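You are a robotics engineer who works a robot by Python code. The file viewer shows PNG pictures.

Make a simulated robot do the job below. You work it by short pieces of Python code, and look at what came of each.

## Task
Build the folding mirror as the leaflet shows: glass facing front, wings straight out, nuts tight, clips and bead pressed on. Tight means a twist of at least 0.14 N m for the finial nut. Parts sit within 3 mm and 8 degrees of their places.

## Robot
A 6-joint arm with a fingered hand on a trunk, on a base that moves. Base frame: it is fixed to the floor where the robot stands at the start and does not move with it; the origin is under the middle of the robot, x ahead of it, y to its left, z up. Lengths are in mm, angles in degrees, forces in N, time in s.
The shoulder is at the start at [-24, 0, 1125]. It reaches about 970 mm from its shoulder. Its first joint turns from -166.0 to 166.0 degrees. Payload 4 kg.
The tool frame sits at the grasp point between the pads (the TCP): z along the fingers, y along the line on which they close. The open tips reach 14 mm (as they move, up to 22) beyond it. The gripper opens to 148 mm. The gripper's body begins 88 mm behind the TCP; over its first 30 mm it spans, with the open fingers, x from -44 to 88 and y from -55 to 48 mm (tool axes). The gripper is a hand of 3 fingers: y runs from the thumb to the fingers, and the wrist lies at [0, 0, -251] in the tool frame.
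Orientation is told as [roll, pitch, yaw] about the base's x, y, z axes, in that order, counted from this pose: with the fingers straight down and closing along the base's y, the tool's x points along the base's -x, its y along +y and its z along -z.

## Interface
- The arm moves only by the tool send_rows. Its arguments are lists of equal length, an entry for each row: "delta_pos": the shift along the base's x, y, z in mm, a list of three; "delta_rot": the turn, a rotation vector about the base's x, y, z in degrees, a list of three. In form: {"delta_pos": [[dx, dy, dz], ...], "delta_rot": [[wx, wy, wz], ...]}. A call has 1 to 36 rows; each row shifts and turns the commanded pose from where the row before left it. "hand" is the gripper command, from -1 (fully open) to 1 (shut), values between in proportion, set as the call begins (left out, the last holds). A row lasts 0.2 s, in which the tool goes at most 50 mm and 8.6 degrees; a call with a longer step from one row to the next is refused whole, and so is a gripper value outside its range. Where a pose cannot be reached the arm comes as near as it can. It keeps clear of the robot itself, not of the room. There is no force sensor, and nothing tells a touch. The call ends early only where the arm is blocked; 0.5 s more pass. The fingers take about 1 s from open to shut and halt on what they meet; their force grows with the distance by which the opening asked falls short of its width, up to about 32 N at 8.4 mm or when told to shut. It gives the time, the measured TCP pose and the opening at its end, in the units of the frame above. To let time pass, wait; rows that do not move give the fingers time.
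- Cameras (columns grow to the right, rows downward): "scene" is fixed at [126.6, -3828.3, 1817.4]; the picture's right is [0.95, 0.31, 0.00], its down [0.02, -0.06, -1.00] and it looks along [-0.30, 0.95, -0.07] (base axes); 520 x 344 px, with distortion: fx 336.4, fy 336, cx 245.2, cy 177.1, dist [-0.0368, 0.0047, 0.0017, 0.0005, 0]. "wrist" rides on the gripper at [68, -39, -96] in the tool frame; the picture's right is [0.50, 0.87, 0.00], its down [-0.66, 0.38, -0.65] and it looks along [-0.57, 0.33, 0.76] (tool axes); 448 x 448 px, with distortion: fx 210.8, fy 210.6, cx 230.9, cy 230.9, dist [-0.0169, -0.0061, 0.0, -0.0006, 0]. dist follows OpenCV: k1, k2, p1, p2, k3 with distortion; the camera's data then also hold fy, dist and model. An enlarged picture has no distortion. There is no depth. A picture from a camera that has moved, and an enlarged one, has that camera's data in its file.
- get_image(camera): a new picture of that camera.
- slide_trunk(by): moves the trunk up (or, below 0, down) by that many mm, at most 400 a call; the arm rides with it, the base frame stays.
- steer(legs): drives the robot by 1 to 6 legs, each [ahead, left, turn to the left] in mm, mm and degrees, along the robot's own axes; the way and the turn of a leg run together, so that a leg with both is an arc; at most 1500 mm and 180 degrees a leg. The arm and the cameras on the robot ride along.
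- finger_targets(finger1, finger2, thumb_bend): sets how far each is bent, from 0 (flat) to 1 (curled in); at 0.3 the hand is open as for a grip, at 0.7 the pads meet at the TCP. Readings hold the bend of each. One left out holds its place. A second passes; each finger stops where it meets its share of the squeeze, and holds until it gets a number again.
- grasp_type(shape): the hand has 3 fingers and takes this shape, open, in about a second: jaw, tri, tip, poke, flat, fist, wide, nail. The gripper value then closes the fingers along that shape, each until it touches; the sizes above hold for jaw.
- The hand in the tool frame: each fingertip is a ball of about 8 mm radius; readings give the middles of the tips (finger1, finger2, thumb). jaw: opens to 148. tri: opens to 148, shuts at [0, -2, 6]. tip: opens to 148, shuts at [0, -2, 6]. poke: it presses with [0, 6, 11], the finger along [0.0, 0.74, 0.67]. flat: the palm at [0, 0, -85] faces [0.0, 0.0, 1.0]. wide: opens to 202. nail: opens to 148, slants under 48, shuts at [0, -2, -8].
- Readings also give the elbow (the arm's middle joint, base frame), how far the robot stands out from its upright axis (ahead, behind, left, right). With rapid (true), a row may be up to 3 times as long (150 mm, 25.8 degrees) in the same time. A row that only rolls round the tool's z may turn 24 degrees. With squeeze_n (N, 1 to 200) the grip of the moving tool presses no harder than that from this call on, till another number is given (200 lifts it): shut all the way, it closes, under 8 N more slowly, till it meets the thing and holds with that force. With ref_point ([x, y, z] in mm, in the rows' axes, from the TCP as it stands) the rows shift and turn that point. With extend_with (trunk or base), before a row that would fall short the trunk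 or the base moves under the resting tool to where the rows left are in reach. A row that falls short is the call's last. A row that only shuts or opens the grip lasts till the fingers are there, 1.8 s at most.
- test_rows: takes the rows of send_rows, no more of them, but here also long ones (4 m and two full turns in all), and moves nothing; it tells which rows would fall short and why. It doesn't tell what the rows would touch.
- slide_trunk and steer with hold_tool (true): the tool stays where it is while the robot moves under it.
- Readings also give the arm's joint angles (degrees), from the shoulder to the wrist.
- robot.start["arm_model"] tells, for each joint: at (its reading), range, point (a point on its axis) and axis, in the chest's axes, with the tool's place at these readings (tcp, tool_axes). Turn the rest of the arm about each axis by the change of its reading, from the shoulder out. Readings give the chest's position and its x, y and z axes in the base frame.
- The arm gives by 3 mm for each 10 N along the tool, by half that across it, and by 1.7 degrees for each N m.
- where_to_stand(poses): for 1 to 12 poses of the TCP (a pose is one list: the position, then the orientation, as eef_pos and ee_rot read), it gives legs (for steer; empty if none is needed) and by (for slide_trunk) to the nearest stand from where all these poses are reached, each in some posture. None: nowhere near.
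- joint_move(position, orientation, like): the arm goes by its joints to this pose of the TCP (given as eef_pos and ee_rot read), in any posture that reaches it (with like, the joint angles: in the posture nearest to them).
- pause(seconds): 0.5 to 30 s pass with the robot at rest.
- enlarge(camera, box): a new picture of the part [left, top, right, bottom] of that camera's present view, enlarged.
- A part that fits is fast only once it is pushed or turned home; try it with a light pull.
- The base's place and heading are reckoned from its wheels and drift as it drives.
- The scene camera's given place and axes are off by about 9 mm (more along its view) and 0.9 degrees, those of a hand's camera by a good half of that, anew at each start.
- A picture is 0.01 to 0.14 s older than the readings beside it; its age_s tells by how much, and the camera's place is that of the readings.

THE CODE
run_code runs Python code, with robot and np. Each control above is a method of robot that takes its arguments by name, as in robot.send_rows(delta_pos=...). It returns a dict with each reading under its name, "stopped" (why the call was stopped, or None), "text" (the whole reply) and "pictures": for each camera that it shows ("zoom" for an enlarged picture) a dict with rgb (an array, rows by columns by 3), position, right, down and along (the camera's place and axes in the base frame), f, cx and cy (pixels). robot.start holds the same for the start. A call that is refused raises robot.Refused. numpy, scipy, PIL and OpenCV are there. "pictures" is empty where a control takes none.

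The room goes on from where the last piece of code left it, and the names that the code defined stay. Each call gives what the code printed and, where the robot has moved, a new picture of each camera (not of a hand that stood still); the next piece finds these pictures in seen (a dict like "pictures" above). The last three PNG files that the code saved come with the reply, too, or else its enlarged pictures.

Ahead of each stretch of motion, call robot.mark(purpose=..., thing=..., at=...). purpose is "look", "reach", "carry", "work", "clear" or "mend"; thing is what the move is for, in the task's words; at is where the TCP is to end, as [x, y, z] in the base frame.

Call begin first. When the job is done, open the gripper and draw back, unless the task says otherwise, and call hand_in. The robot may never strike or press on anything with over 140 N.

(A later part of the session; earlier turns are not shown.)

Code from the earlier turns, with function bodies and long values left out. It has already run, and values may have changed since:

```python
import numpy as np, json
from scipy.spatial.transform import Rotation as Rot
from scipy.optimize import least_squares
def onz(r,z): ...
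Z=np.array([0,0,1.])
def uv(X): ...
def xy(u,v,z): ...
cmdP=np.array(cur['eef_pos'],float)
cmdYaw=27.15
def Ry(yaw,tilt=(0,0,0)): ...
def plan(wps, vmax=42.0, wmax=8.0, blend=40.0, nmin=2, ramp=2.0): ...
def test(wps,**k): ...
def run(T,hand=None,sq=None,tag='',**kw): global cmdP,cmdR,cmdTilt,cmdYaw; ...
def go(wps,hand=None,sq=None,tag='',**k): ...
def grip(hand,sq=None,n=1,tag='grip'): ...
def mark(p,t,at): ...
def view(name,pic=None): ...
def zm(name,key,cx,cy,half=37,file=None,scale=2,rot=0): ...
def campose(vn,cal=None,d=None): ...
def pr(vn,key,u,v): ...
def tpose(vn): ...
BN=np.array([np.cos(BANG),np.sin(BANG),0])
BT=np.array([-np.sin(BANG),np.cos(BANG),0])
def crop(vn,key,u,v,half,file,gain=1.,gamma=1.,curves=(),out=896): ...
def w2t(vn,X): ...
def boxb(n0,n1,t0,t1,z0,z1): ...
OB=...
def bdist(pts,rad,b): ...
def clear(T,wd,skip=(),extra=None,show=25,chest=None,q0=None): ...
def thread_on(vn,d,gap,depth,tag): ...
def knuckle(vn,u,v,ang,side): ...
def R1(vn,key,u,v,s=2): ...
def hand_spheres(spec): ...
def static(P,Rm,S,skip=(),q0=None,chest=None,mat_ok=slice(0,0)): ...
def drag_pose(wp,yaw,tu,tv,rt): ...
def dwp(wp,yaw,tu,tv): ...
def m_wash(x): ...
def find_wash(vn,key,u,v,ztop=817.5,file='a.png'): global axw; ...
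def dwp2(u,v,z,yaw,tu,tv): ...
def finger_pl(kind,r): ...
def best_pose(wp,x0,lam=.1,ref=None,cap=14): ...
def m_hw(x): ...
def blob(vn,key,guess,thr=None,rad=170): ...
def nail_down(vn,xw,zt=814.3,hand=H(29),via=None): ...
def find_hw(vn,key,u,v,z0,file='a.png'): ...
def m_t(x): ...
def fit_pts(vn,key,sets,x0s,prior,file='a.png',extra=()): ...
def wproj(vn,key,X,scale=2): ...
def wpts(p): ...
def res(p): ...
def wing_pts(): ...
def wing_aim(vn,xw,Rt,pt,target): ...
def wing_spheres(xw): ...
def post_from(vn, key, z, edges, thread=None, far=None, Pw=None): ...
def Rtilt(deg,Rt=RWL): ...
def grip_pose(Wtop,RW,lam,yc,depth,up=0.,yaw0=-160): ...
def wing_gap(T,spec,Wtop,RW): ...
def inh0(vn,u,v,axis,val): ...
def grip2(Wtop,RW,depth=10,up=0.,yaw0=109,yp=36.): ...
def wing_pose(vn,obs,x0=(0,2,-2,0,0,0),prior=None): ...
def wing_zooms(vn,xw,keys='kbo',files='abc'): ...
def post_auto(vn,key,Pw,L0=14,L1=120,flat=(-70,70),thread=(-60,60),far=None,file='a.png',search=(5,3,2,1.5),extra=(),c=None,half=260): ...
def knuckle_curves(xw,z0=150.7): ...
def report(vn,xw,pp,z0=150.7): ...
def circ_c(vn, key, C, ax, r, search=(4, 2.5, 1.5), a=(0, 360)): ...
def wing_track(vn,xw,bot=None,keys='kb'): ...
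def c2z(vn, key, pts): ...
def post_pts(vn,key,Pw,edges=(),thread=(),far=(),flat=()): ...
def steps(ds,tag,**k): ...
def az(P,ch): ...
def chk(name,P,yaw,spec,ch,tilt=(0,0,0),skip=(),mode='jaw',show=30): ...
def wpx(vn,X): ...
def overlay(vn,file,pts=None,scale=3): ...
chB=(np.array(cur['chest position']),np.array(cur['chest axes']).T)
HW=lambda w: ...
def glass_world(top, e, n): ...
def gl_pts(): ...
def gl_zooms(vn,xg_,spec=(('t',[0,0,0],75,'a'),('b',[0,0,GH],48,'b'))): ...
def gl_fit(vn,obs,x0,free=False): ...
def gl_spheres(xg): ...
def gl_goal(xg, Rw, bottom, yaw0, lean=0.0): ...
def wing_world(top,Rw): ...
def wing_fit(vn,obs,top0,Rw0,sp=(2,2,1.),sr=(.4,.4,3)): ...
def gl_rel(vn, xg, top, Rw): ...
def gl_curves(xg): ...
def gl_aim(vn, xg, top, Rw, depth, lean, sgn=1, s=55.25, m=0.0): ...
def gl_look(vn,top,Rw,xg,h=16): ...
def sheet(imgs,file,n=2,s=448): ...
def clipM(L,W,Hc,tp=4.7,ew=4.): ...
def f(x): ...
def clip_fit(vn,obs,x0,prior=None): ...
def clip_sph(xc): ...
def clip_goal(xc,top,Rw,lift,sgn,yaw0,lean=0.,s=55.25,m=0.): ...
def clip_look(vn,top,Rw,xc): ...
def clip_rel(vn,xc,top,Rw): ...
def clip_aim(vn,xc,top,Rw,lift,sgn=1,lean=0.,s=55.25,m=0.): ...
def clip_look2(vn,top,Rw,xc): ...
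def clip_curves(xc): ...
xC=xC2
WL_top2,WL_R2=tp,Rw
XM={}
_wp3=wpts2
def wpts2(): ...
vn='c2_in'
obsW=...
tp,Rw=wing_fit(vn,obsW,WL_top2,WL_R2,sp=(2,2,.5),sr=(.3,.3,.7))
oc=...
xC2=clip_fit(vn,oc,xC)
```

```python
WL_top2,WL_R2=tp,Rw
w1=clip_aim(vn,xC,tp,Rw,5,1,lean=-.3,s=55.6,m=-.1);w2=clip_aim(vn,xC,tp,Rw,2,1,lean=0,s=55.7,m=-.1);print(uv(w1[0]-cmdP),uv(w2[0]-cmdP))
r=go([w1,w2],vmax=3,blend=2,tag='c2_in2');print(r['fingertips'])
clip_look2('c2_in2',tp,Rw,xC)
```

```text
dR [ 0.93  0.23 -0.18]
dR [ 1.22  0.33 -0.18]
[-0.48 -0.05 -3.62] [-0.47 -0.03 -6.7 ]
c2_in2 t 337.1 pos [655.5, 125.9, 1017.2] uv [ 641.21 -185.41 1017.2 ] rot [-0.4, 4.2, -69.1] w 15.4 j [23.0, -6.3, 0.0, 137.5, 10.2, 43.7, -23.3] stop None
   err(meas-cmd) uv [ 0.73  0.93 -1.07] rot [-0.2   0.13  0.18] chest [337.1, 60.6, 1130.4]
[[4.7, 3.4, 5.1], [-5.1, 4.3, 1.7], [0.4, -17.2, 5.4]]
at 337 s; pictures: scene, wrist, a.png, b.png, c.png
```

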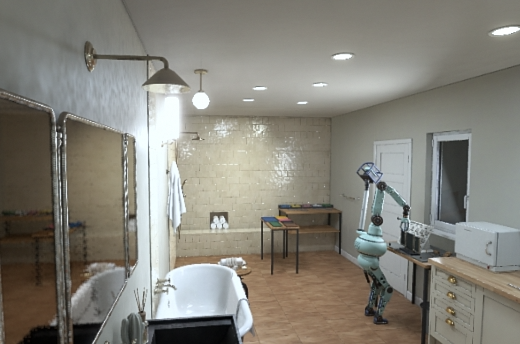

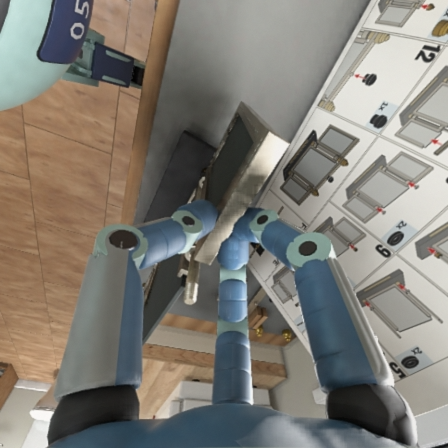

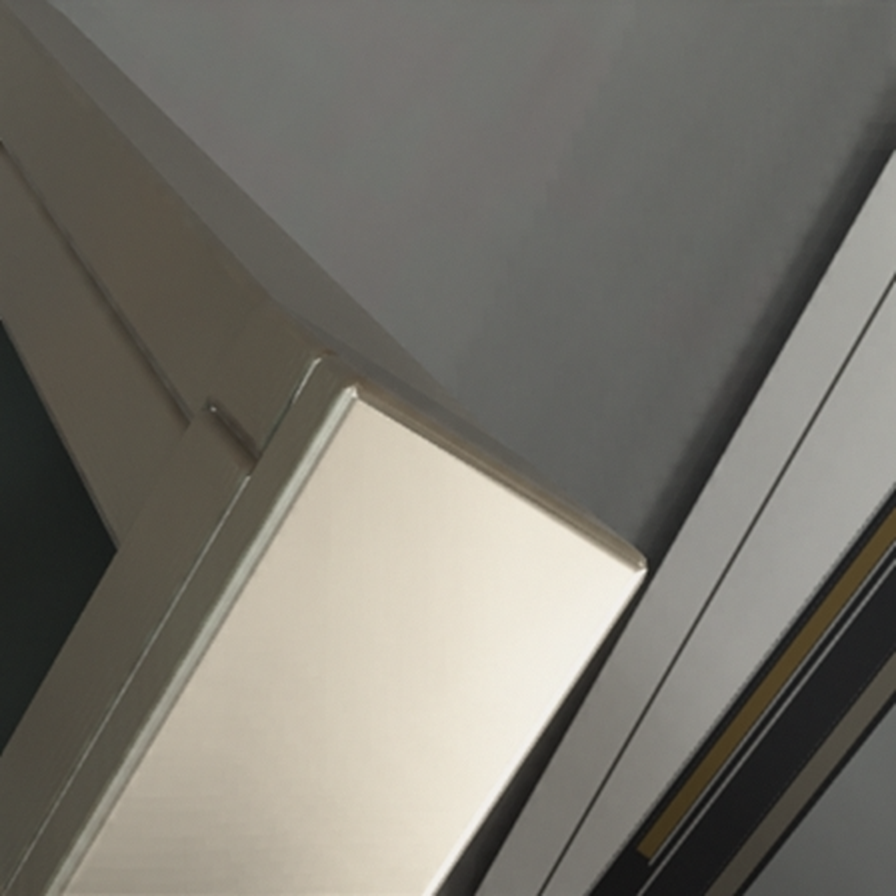

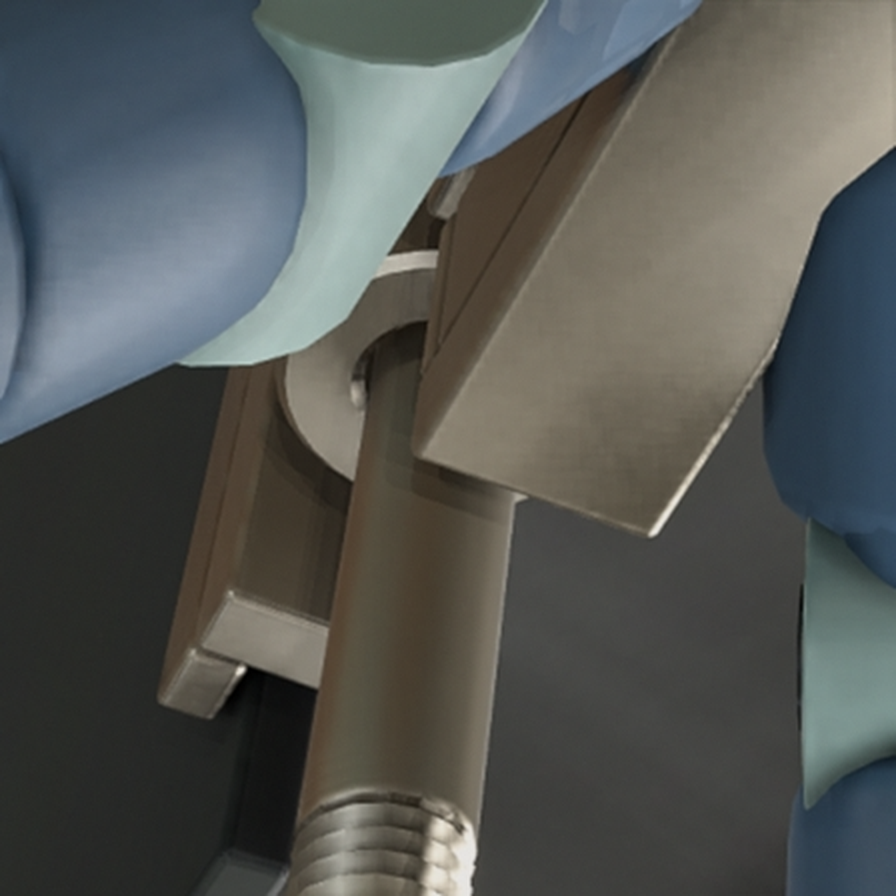

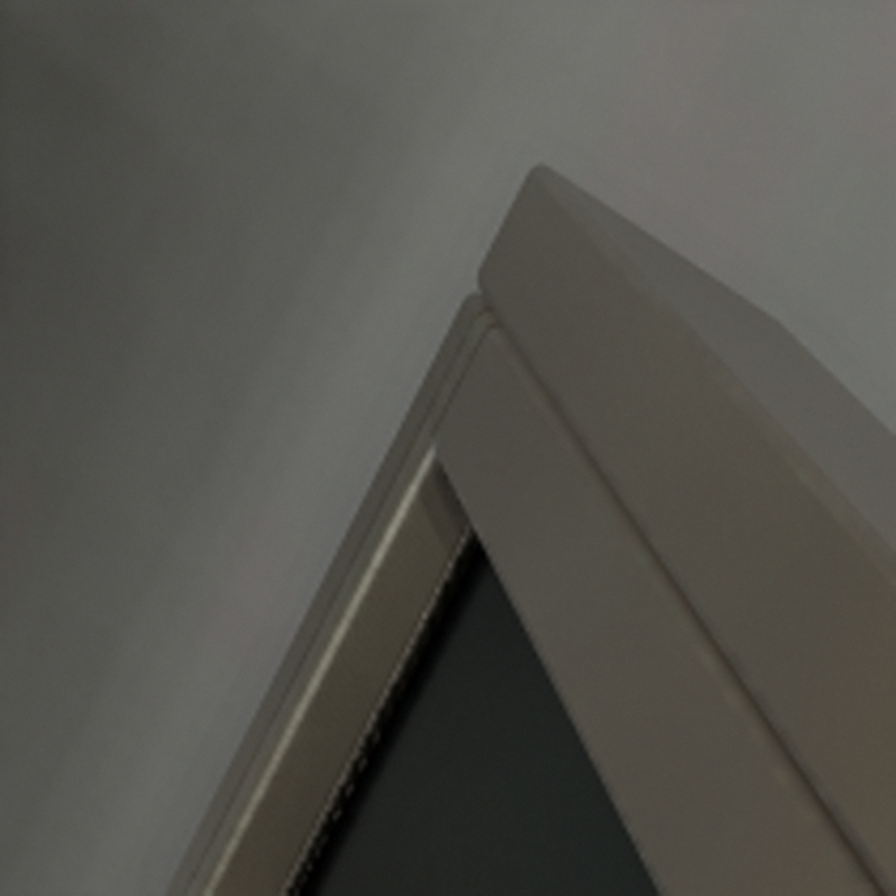

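```python
vn='c2_in2'
obsW={'p':dict(cc=(231,590),cl=(156,703),webM=(428,212)),'lo':dict(ob0M=(540,159),ob0P=(779,320),oM=(436,443))}
tp,Rw=wing_fit(vn,obsW,WL_top2,WL_R2,sp=(2,2,.5),sr=(.3,.3,.7))
oc={'olP':dict(TNc=(353,383),TNo=(652,568),SNc=(319,349),GNc=(210,400),ENc=(249,474)),'p':dict(TFc=(412,456),TFo=(654,541))}
xC2=clip_fit(vn,oc,xC)
o=clip_rel(vn,xC2,tp,Rw)
crop(vn,'olP',260,430,160,'a.png',gamma=.6);crop(vn,'p',450,260,120,'b.png',gamma=.6)
```

```text
wing shift (n,t,z) [0.34 1.01 0.54] rot [-0.33  0.19  0.57] sd [0.38 0.54 0.59 0.26 0.3  0.45] res [ 1. -1.  2. -4. -6.  5. -3. -1.  6. 10. -0. -2.]
clip [15.38 -6.92 -2.41 -0.71 -4.71 -1.37] sd [0.08 0.15 0.5  0.69 0.61 0.2 ] res [-5.2 -2.   3.3  3.5  0.5  0.5 -6.2  2.2  1.  -5.1 -0.5  0.1  0.8 -0.5] bottom mid [14.13 -6.72 12.74]
{'Bx': array([ -2.18, 100.4 ,  -2.86]), 'B_x': array([ 0.74, 12.25, -2.75]), 'Tx': array([ -2.37, 100.38, -18.06]), 'T_x': array([  0.56,  12.22, -17.95])}
at 337 s; pictures: a.png, b.png
```

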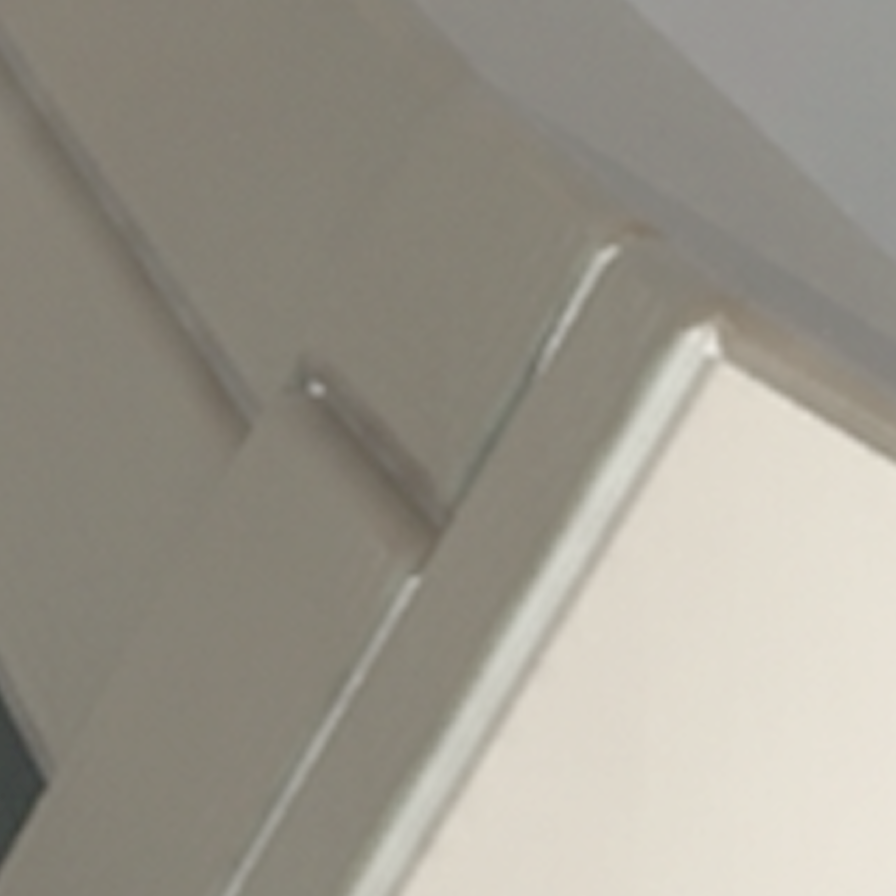

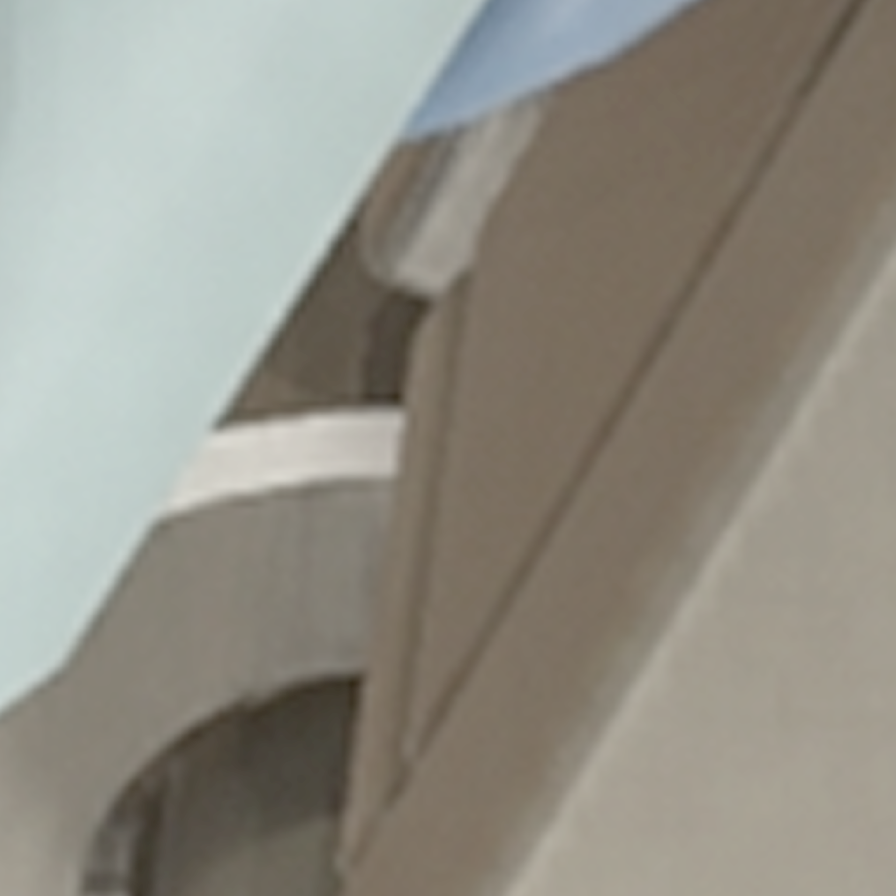

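```python
xC=xC2;WL_top2=tp
def yawed(Rw,yaw,side):
    y0=np.degrees(np.arctan2(-side*Rw[1,1],-side*Rw[0,1]))-90;return Rot.from_rotvec([0,0,np.radians(yaw-y0)]).as_matrix()@Rw
Rs=yawed(WL_R2,19.6,1)
w1=clip_aim(vn,xC,tp,Rs,1.5,1,lean=0,s=56,m=0);w2=clip_aim(vn,xC,tp,Rs,-2.5,1,lean=0,s=56,m=0);print(uv(w1[0]-cmdP),uv(w2[0]-cmdP))
r=go([w1,w2],vmax=2.5,wmax=1.5,blend=1,tag='c2_in3');print(r['fingertips'])
clip_look2('c2_in3',tp,Rs,xC)
```

```text
dR [ 0.02  0.43 -2.7 ]
dR [ 0.02  0.43 -2.7 ]
[ 0.76 -0.78 -1.15] [ 0.76 -0.8  -5.15]
c2_in3 t 338.5 pos [655.7, 123.9, 1014.0] uv [ 640.48 -187.29 1014.  ] rot [-0.3, 4.3, -71.9] w 15.4 j [23.3, -5.8, 0.0, 137.6, 10.5, 43.0, -21.0] stop None
   err(meas-cmd) uv [-0.77 -0.14  0.89] rot [-0.1  -0.35  0.08] chest [336.8, 60.8, 1130.5]
[[4.7, 3.4, 5.1], [-5.1, 4.3, 1.7], [0.4, -17.2, 5.4]]
at 339 s; pictures: scene, wrist, a.png, b.png, c.png
```

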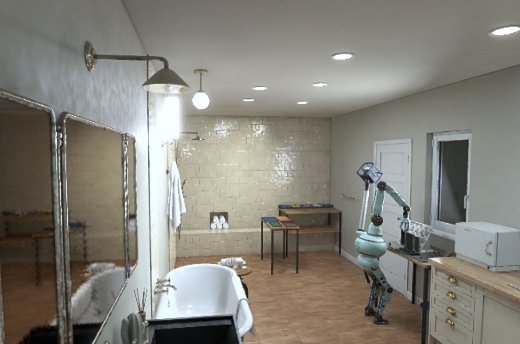

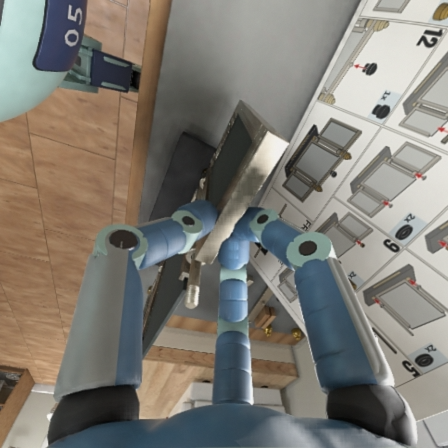

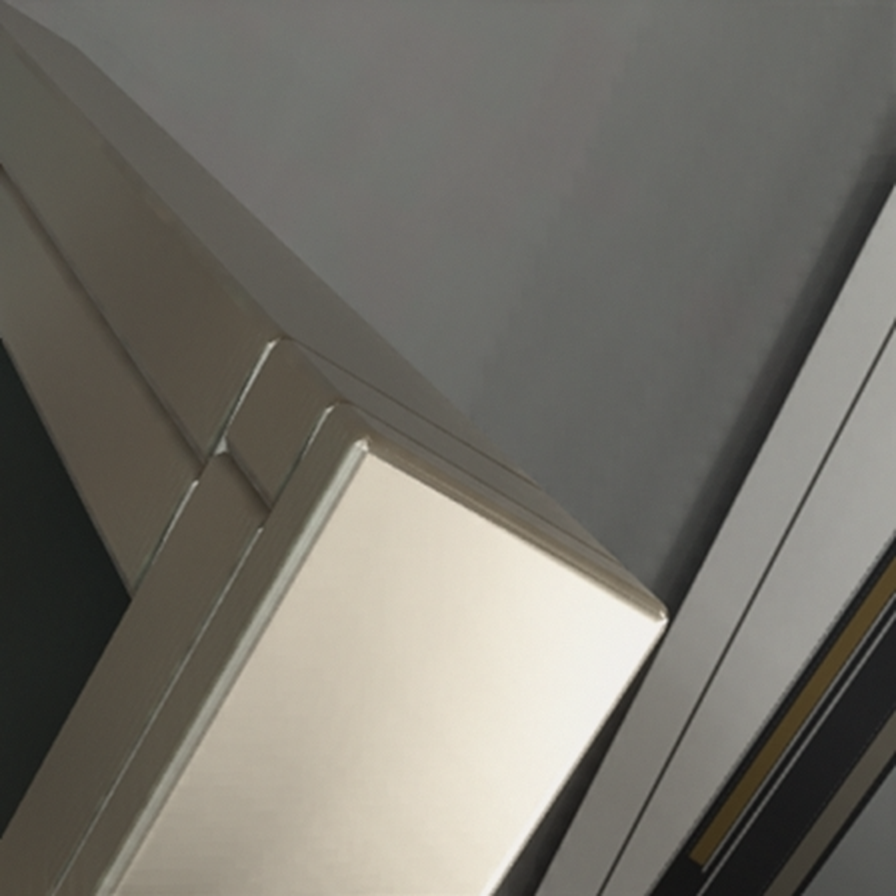

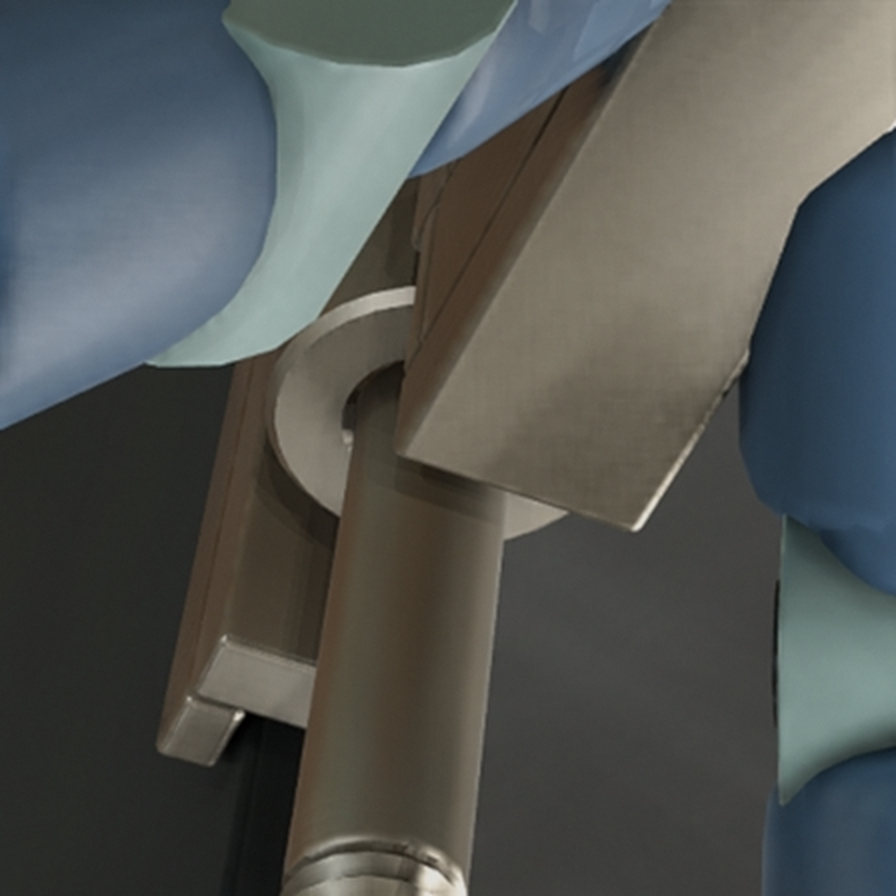

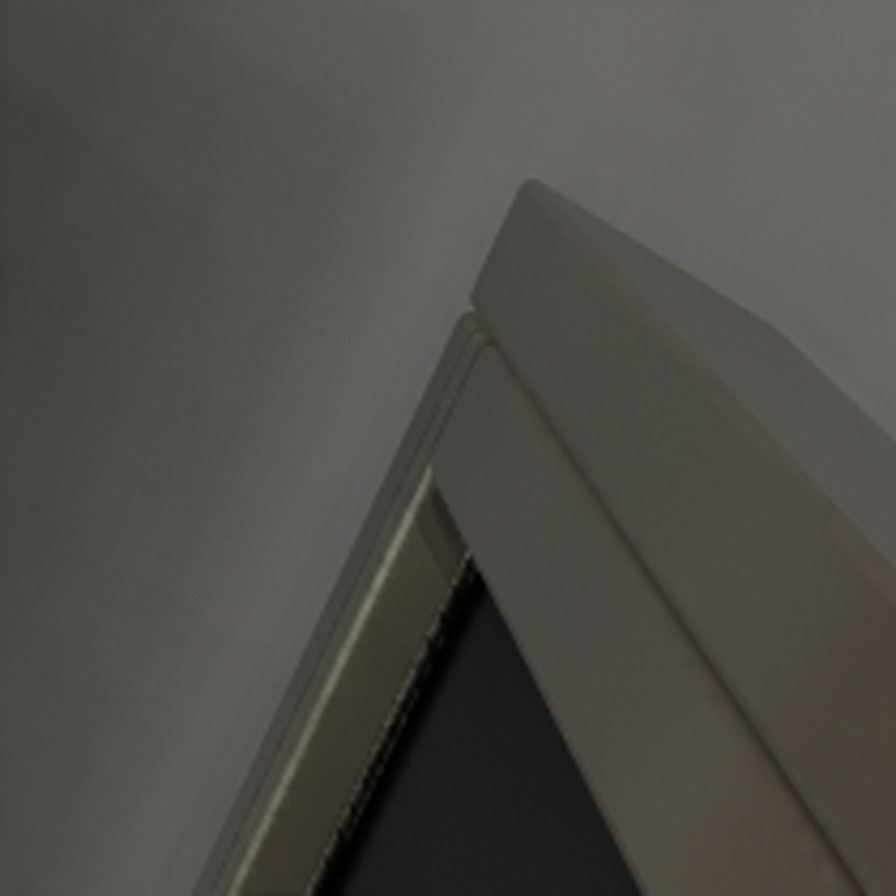

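```python
r=steps([-Z*2,-Z*4,-Z*4],'c2_press');print(r['fingertips'])
view('c2_press')['sp']=(1.5,.2)
r=steps([Z*4,Z*8,Z*11],'c2_pull');print(r['fingertips'])
clip_look2('c2_pull',tp,Rs,xC)
```

```text
c2_press t 339.2 pos [655.0, 124.2, 1012.4] uv [ 639.99 -186.7  1012.4 ] rot [-0.5, 4.4, -72.0] w 16.0 j [23.3, -5.5, 0.0, 137.7, 10.6, 42.7, -21.1] stop None
   err(meas-cmd) uv [-1.25  0.44  3.29] rot [-0.06 -0.13 -0.01] chest [336.4, 59.6, 1128.8]
[[4.7, 3.4, 5.1], [-5.1, 4.7, 2.7], [-0.3, -18.1, 3.3]]
c2_pull t 340.1 pos [656.5, 123.3, 1016.6] uv [ 640.92 -188.18 1016.6 ] rot [-0.3, 4.2, -71.8] w 15.9 j [23.2, -6.3, 0.0, 137.4, 10.4, 43.7, -20.9] stop None
   err(meas-cmd) uv [-0.33 -1.04 -3.51] rot [-0.19 -0.38  0.18] chest [336.9, 59.2, 1130.0]
[[4.7, 3.4, 5.1], [-5.1, 4.7, 2.7], [-0.3, -18.1, 3.3]]
at 340 s; pictures: scene, wrist, a.png, b.png, c.png
```

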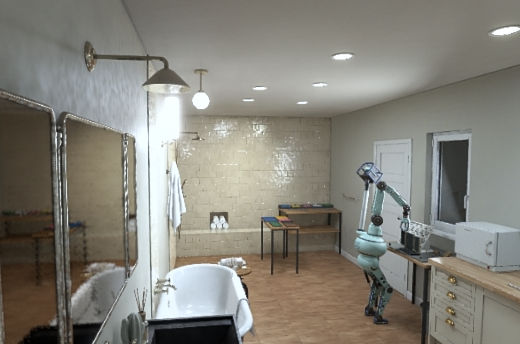

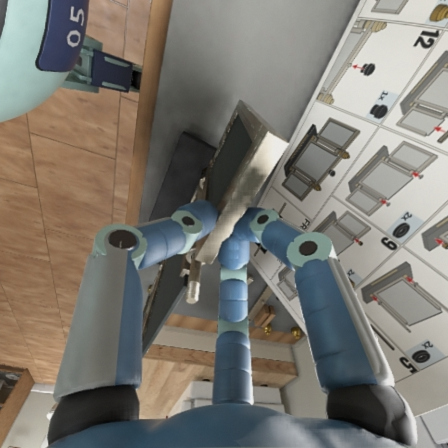

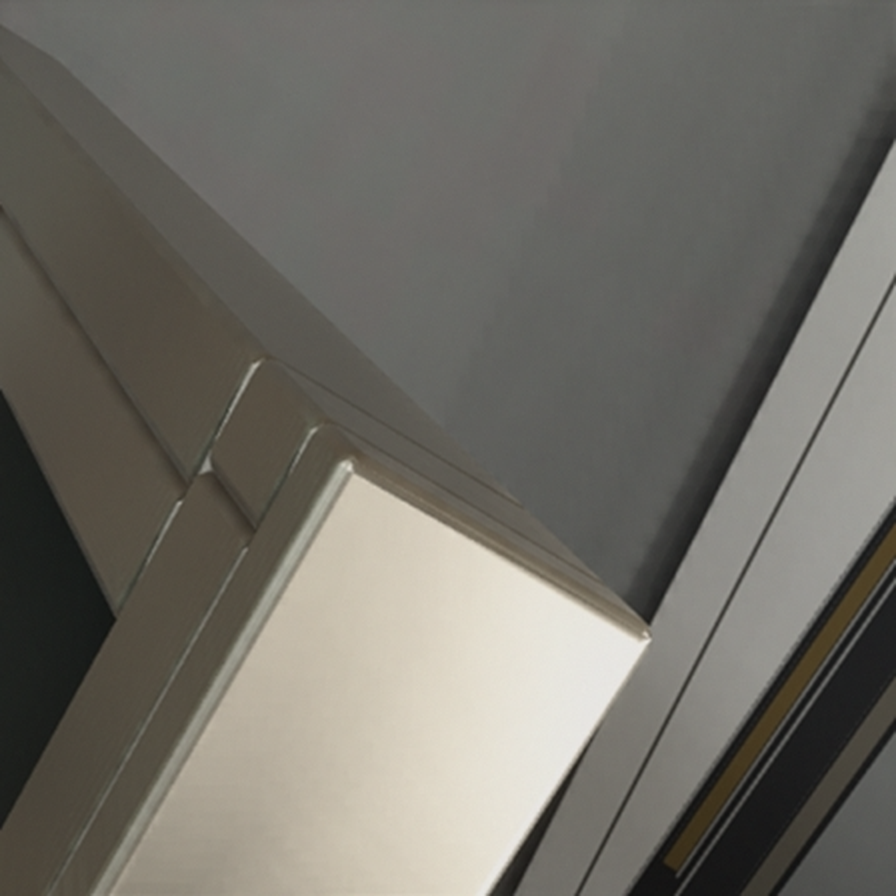

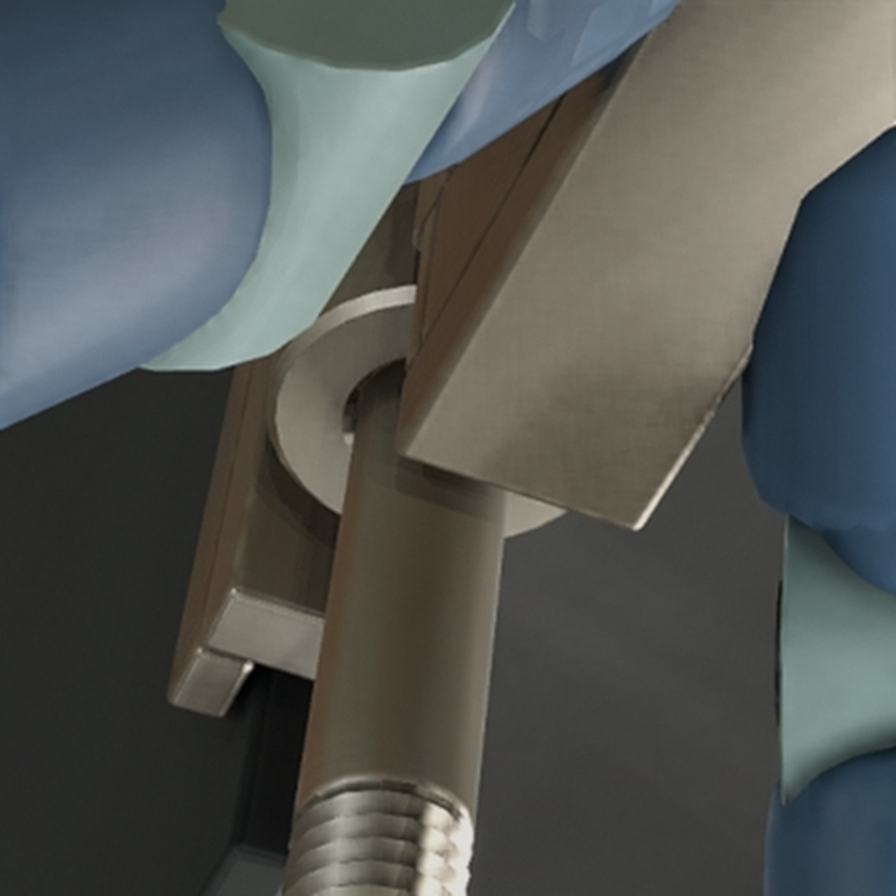

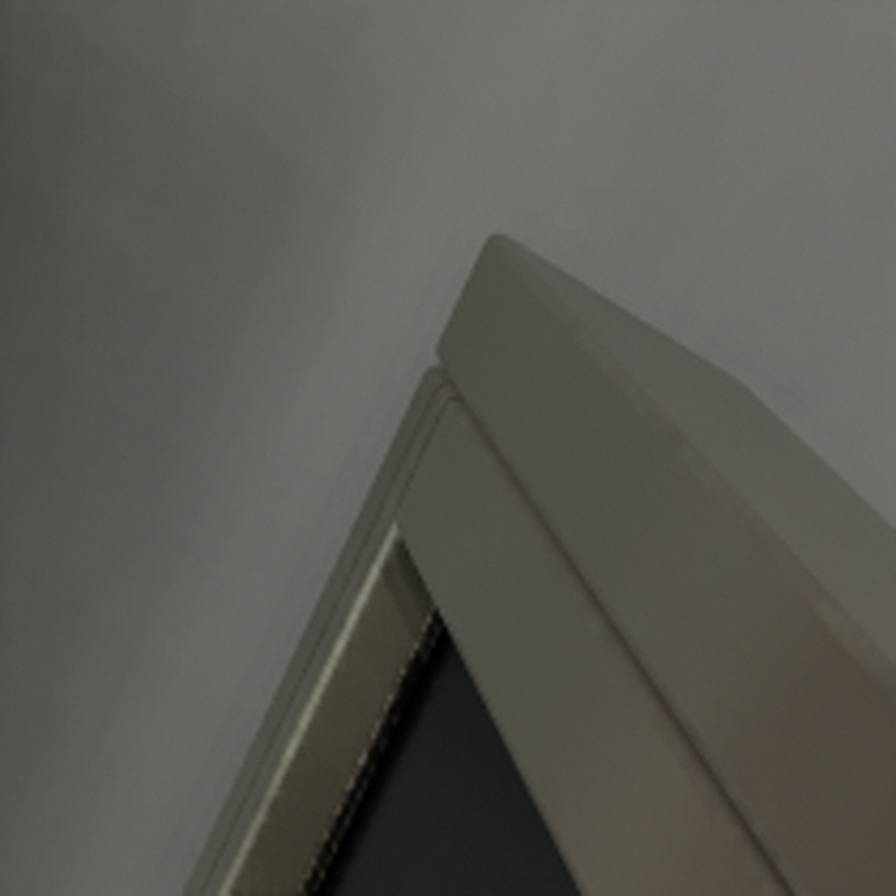

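```python
vn='c2_pull'
oc={'olP':dict(TNc=(346,456),TNo=(656,637),SNc=(316,420),BNc=(260,354),GNc=(206,468),ENc=(249,541)),'p':dict(TFc=(395,453),TFo=(640,532))}
xC2=clip_fit(vn,oc,xC)
ex=tpose(vn)[0]@Rot.from_rotvec(np.radians(xC2[3:])).apply([1,0,0]);yw=np.degrees(np.arctan2(ex[1],ex[0]))-90;print('wing yaw',yw,ex)
```

```text
clip [15.25 -6.86 -2.18  0.47 -4.06 -2.14] sd [0.04 0.06 0.18 0.35 0.21 0.08] res [-0.2 -1.1  0.   2.   0.6 -0.   2.2  1.  -5.7 -0.6 -0.5 -0.7  1.   0.6 -0.6 -0.5] bottom mid [14.17 -6.96 12.98]
wing yaw 20.317085376453647 [-0.35  0.94  0.  ]
at 340 s; pictures: none, as the robot has not moved
```

```python
r=go([(cmdP-Z*5.6+BN*.6,cmdYaw-.7)],vmax=4,tag='c2_set')
mark('clear','clip',cmdP+Z*50)
r=grip(HW(32),tag='c2_rel');print(r['fingertips'])
vn='c2_rel';view(vn)['sp']=(1.5,.2);zm(vn,'c',245,200,100,'a.png')
OB['clipL']=boxb(-6,6,100,188,1001,1017.5)
C1=xy(771.3,-459,829.3);R1=Ry(-81.2)
Pg=C1-4.9*Z-R1@[0,-6.3,6];print(uv(Pg))
chk('c1',Pg,-81.2,40,chB,skip=('clip1',))
Ph=Pg+Z*30
wps=[(cmdP+Z*50+BT*4,None),(xy(700,-290,1085),-76,np.zeros(3)),(xy(752,-450,1010),-81.2,np.zeros(3)),(Ph+Z*40,-81.2,np.zeros(3)),(Ph,-81.2,np.zeros(3))]
T=plan(wps,vmax=42,blend=50);clear(T,32,show=35)
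```

```text
c2_set t 341.4 pos [656.4, 124.0, 1012.3] uv [ 641.15 -187.51 1012.3 ] rot [-0.7, 4.5, -72.4] w 15.6 j [23.2, -5.4, 0.0, 137.2, 10.3, 43.4, -20.3] stop None
   err(meas-cmd) uv [-0.69 -0.29 -2.21] rot [-0.01  0.04  0.31] chest [336.7, 59.4, 1130.1]
c2_rel t 342.6 pos [657.2, 124.4, 1012.4] uv [ 642.05 -187.52 1012.4 ] rot [-0.8, 4.2, -72.4] w 31.6 j [23.1, -5.2, 0.0, 137.3, 10.3, 43.1, -20.3] stop None
   err(meas-cmd) uv [ 0.2  -0.3  -2.11] rot [-0.32  0.05  0.32] chest [337.0, 59.3, 1130.1]
[[20.8, 11.7, 5.8], [-20.2, 11.6, 6.5], [1.3, -24.4, 6.1]]
[ 777.28 -460.97  830.4 ]
c1         err 0.0 [ 42.  45.   0.  92.   8.  38. -29.] {'leaflet': (20, 'cam'), 'dowel2': (-13, 'finger'), 'bar': (20, 'finger')}
clearance {'dowel2': (1.0, 14.0, 'finger'), 'wL_in': (1.1, 0.0, 'finger'), 'clipL': (2.7, 0.5, 'finger'), 'gL': (6.7, 0.0, 'finger'), 'postL': (8.6, 0.0, 'finger'), 'frame': (19.8, 0.0, 'finger'), 'glass': (22.2, 0.0, 'finger'), 'wL_out': (22.7, 0.0, 'finger'), 'leaflet': (31.5, 14.0, 'cam')} rows 14 | q min [ 23. -10.   0.  92.   5.  40. -28.] max [ 43.  42.   0. 137.  11.  56. -18.]
at 343 s; pictures: scene, wrist, a.png
```

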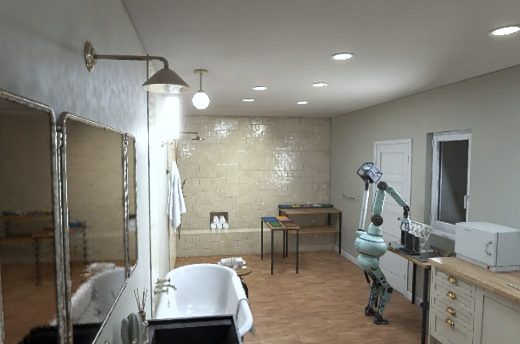

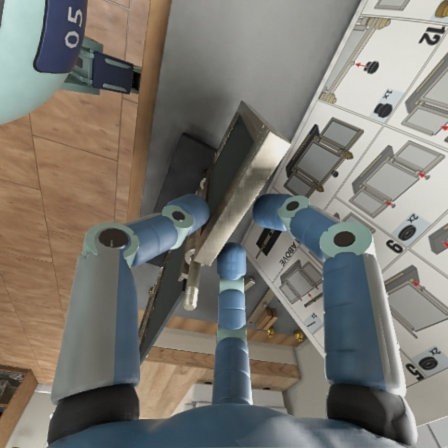

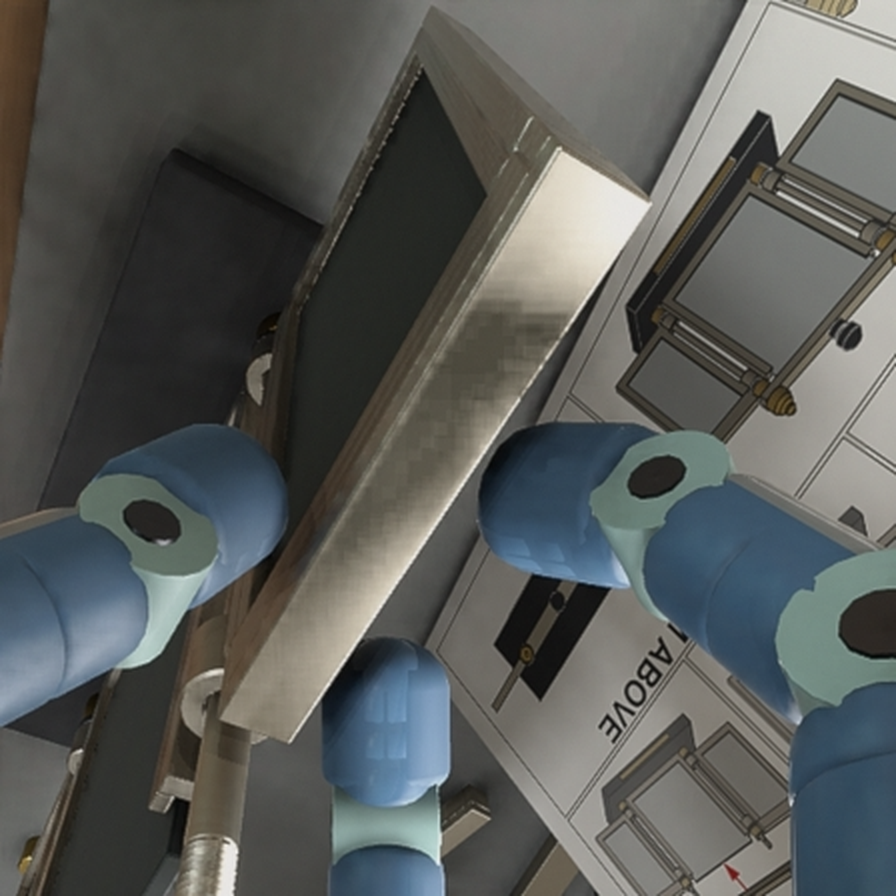

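```python
R1=Ry(-261.2)
for off in (0,5,10):
    Pg=C1-4.9*Z-R1@[off,-6.3,6];print(uv(Pg));chk('c1',Pg,-261.2,40,chB,skip=('clip1',))
Pg=C1-4.9*Z-R1@[4,-6.3,6]
Ph=Pg+Z*36
wps=[(cmdP+Z*50+BT*4,None),(xy(690,-270,1100),-125,np.zeros(3)),(xy(745,-440,1010),-225,np.zeros(3)),(Ph+Z*40,-259,np.zeros(3)),(Ph,-261.2,np.zeros(3))]
T=plan(wps,vmax=42,wmax=8.4,blend=50);clear(T,32,show=35);print([(uv(t[:3]).round(),round(t[3])) for t in T[:8]]);test(wps,vmax=42,wmax=8.4,blend=50)
```

```text
[ 765.32 -457.03  830.4 ]
c1         err 0.0 [ 42.  44.   0.  95.   9.  36. 150.] {'dowel2': (11, 'finger'), 'bar': (24, 'finger')}
[ 766.88 -452.28  830.4 ]
c1         err 0.0 [ 42.  44.   0.  95.   9.  36. 151.] {'dowel2': (16, 'finger'), 'bar': (22, 'finger')}
[ 768.44 -447.53  830.4 ]
c1         err 0.0 [ 41.  43.   0.  96.   9.  36. 151.] {'dowel2': (21, 'finger'), 'bar': (21, 'finger')}
clearance {'wL_in': (1.1, 0.0, 'finger'), 'clipL': (2.7, 0.5, 'finger'), 'gL': (6.7, 0.0, 'finger'), 'postL': (8.6, 0.0, 'finger'), 'frame': (19.8, 0.0, 'finger'), 'glass': (22.2, 0.0, 'finger'), 'wL_out': (22.7, 0.0, 'finger'), 'dowel2': (23.3, 27.0, 'finger')} rows 27 | q min [ 23. -10.   0.  95.   5.  39. -20.] max [ 43.  40.   0. 137.  11.  57. 151.]
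[(array([ 642., -187., 1015.]), -73), (array([ 642., -186., 1025.]), -73), (array([ 644., -188., 1053.]), -75), (array([ 651., -199., 1067.]), -82), (array([ 658., -211., 1075.]), -90), (array([ 665., -224., 1081.]), -97), (array([ 671., -236., 1086.]), -105), (array([ 678., -249., 1089.]), -112)]
27 rows: every row is in reach
fingertips at the last pose, as now bent (base frame): [[880.0, -79.0, 858.0], [874.0, -38.0, 858.0], [912.0, -53.0, 858.0]]
at 343 s; pictures: scene, wrist
```

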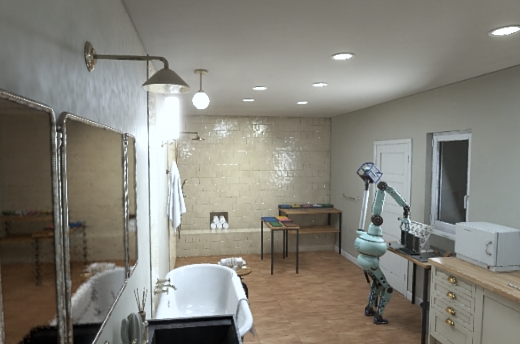

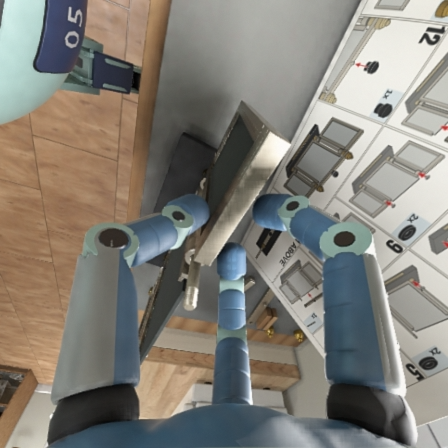

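```python
mark('reach','clip',Pg)
r=run(T,tag='c1_hov')
vn='c1_hov';view(vn)['sp']=(1.5,.2)
n=wpx(vn,C1)[0][0];zm(vn,'c',n[0]+3,n[1]-6,65,'a.png')
n=wpx(vn,C1+R1[:,0]*42)[0][0];zm(vn,'n',n[0],n[1],22,'b.png')
n=wpx(vn,C1-R1[:,0]*42)[0][0];zm(vn,'f',n[0],n[1],22,'c.png')
```

```text
c1_hov t 348.4 pos [887.0, -56.9, 863.0] uv [ 764.49 -453.39  863.  ] rot [0.2, 0.0, 98.9] w 31.7 j [42.1, 40.1, 0.0, 95.6, 8.1, 39.1, 150.9] stop None
   err(meas-cmd) uv [-2.07 -0.16 -3.4 ] rot [-0.03  0.2   0.1 ] chest [336.8, 59.3, 1130.1]
at 348 s; pictures: scene, wrist, a.png, b.png, c.png
```

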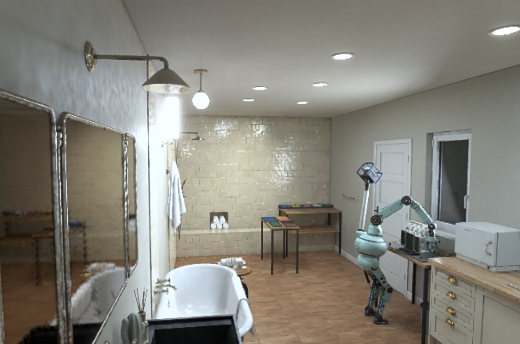

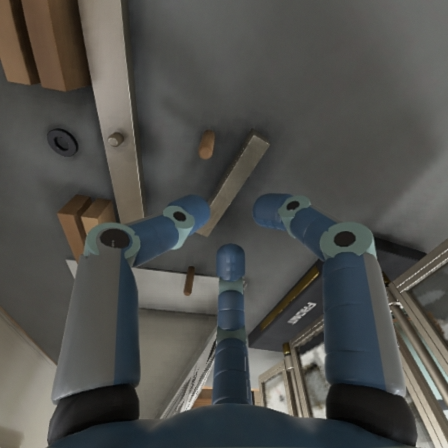

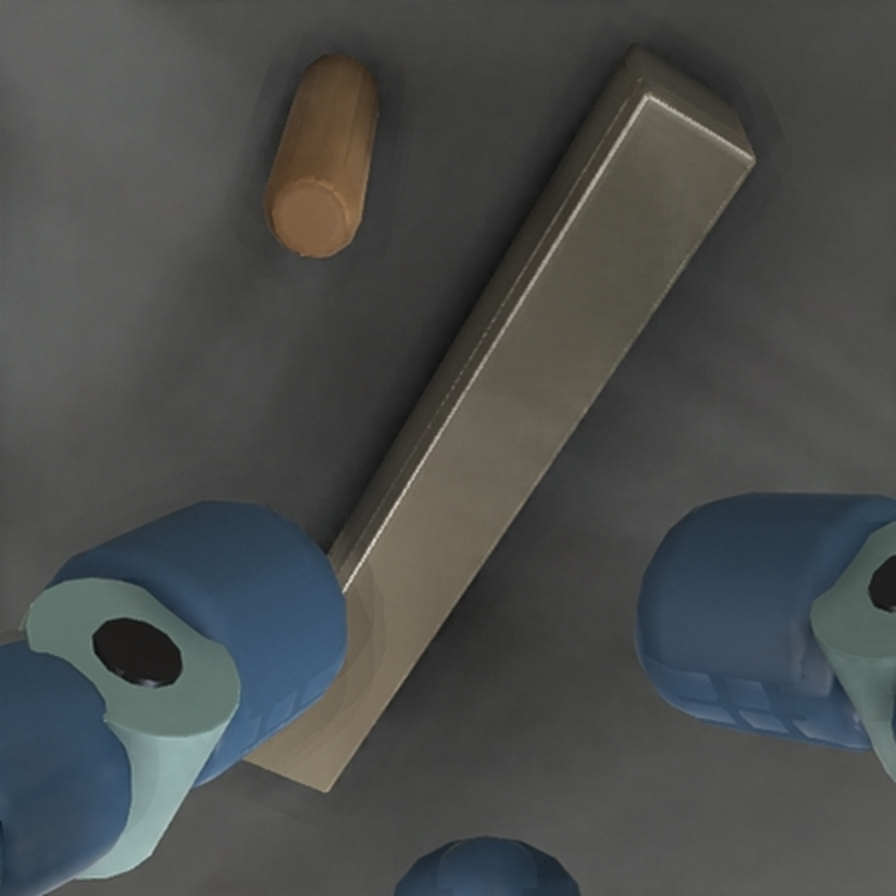

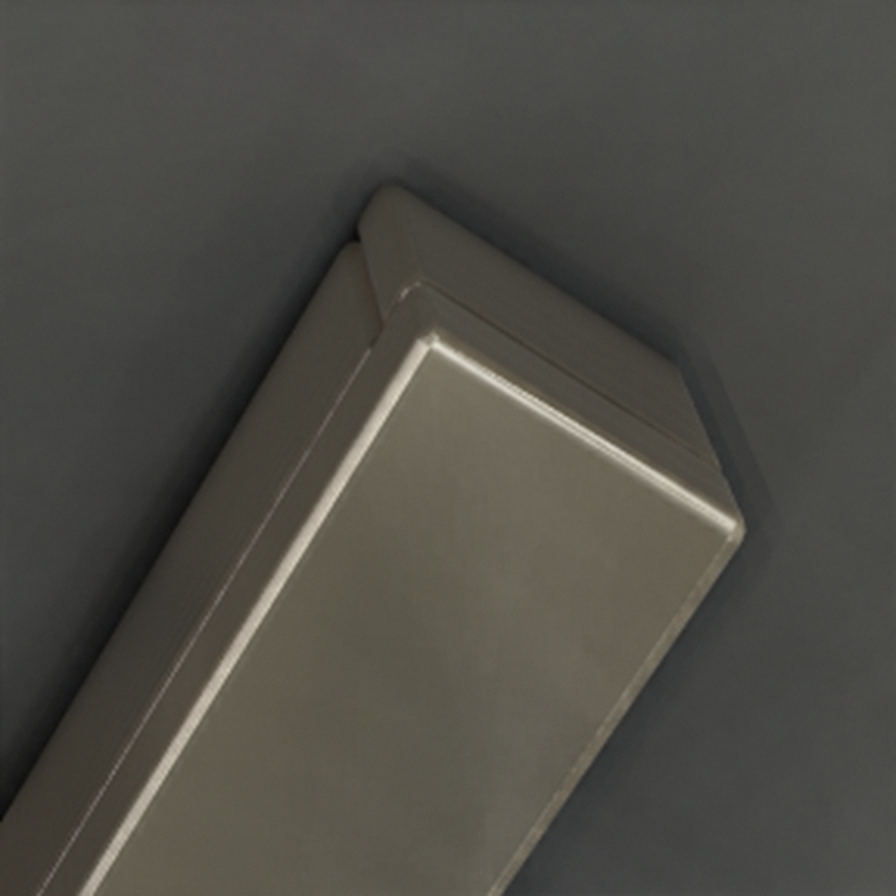

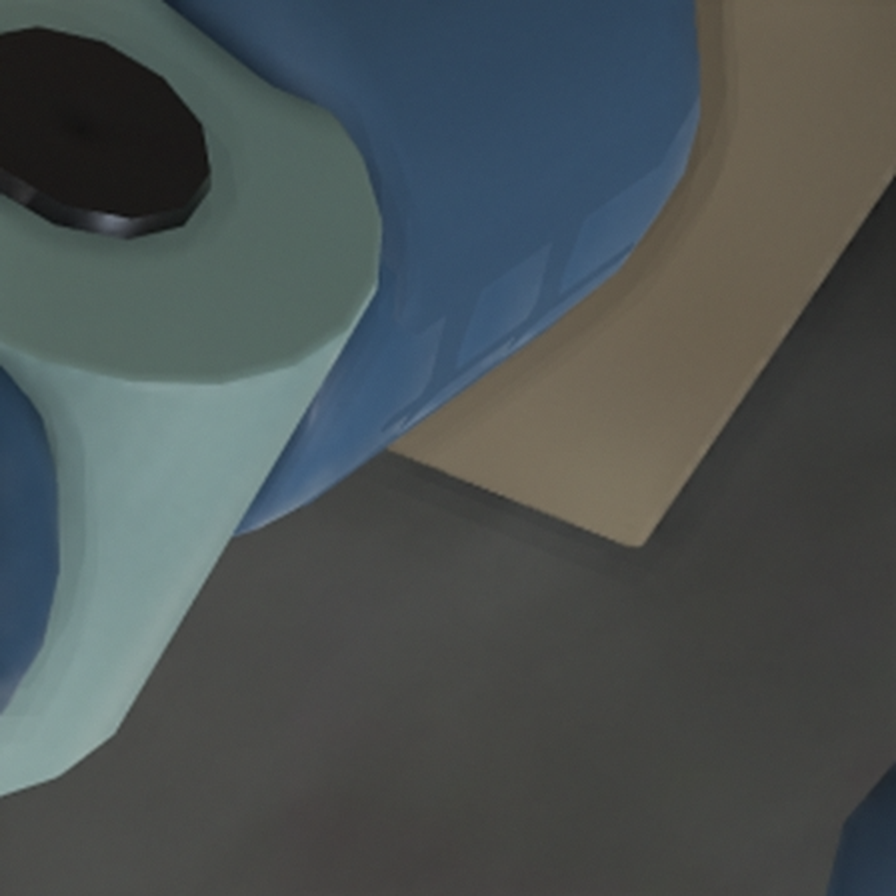

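```python
oc={'n':dict(TNc=(432,333),TNo=(751,530),BNc=(390,177),SNc=(417,279),GNc=(355,240),ENc=(378,338)),'f':dict(TFo=(641,550))}
def f(x):
    M=clipM(x[3],11.8,15.2,4.9,x[4]);Rw=Ry(x[2]);c=xy(x[0],x[1],x[5])
    return np.r_[np.concatenate([(wproj(vn,key,c+Rw@M[k])[0]-px)/2 for key,d in oc.items() for k,px in d.items()]),(x[3]-88.2)/.3]
s=least_squares(f,[771,-459,-261.2,88,3,829]);print(s.x.round(2),(s.fun*2).round(1),np.sqrt(np.diag(np.linalg.inv(s.jac.T@s.jac))).round(2))
x=s.x;C1=xy(x[0],x[1],x[5]);yC1=x[2];R1=Ry(yC1)
cur_=[]
for ew in (2.3,4.0):
    M=clipM(88.2,11.8,15.2,4.9,ew);Rc,Pc=campose('gB_down')
    for a,b in (('EFc','GFc'),('TFc','BFc')):
        Y=(C1+np.linspace(M[a],M[b],5)@R1.T-Pc)@Rc;cur_.append((Y[:,:2]/Y[:,2:],'red'))
crop('gB_down','clip1',300,520,110,'a.png',gamma=.7,curves=cur_)
crop('gB_down','clip1',300,520,110,'b.png',gamma=.7)
zm(vn,'wa1',62,142,25);zm(vn,'pin',115,139,20);zm(vn,'d',206,145,22)
```

```text
[ 768.45 -458.81 -261.3    88.02    1.99  829.49] [-0.4 -6.6  1.  -0.  -1.9  7.2 -0.2 -1.2 -0.9  1.4  2.4 -0.4 -0.3  0.3 -1.2] [0.06 0.21 0.06 0.25 0.05 0.38]
at 348 s; pictures: a.png, b.png
```

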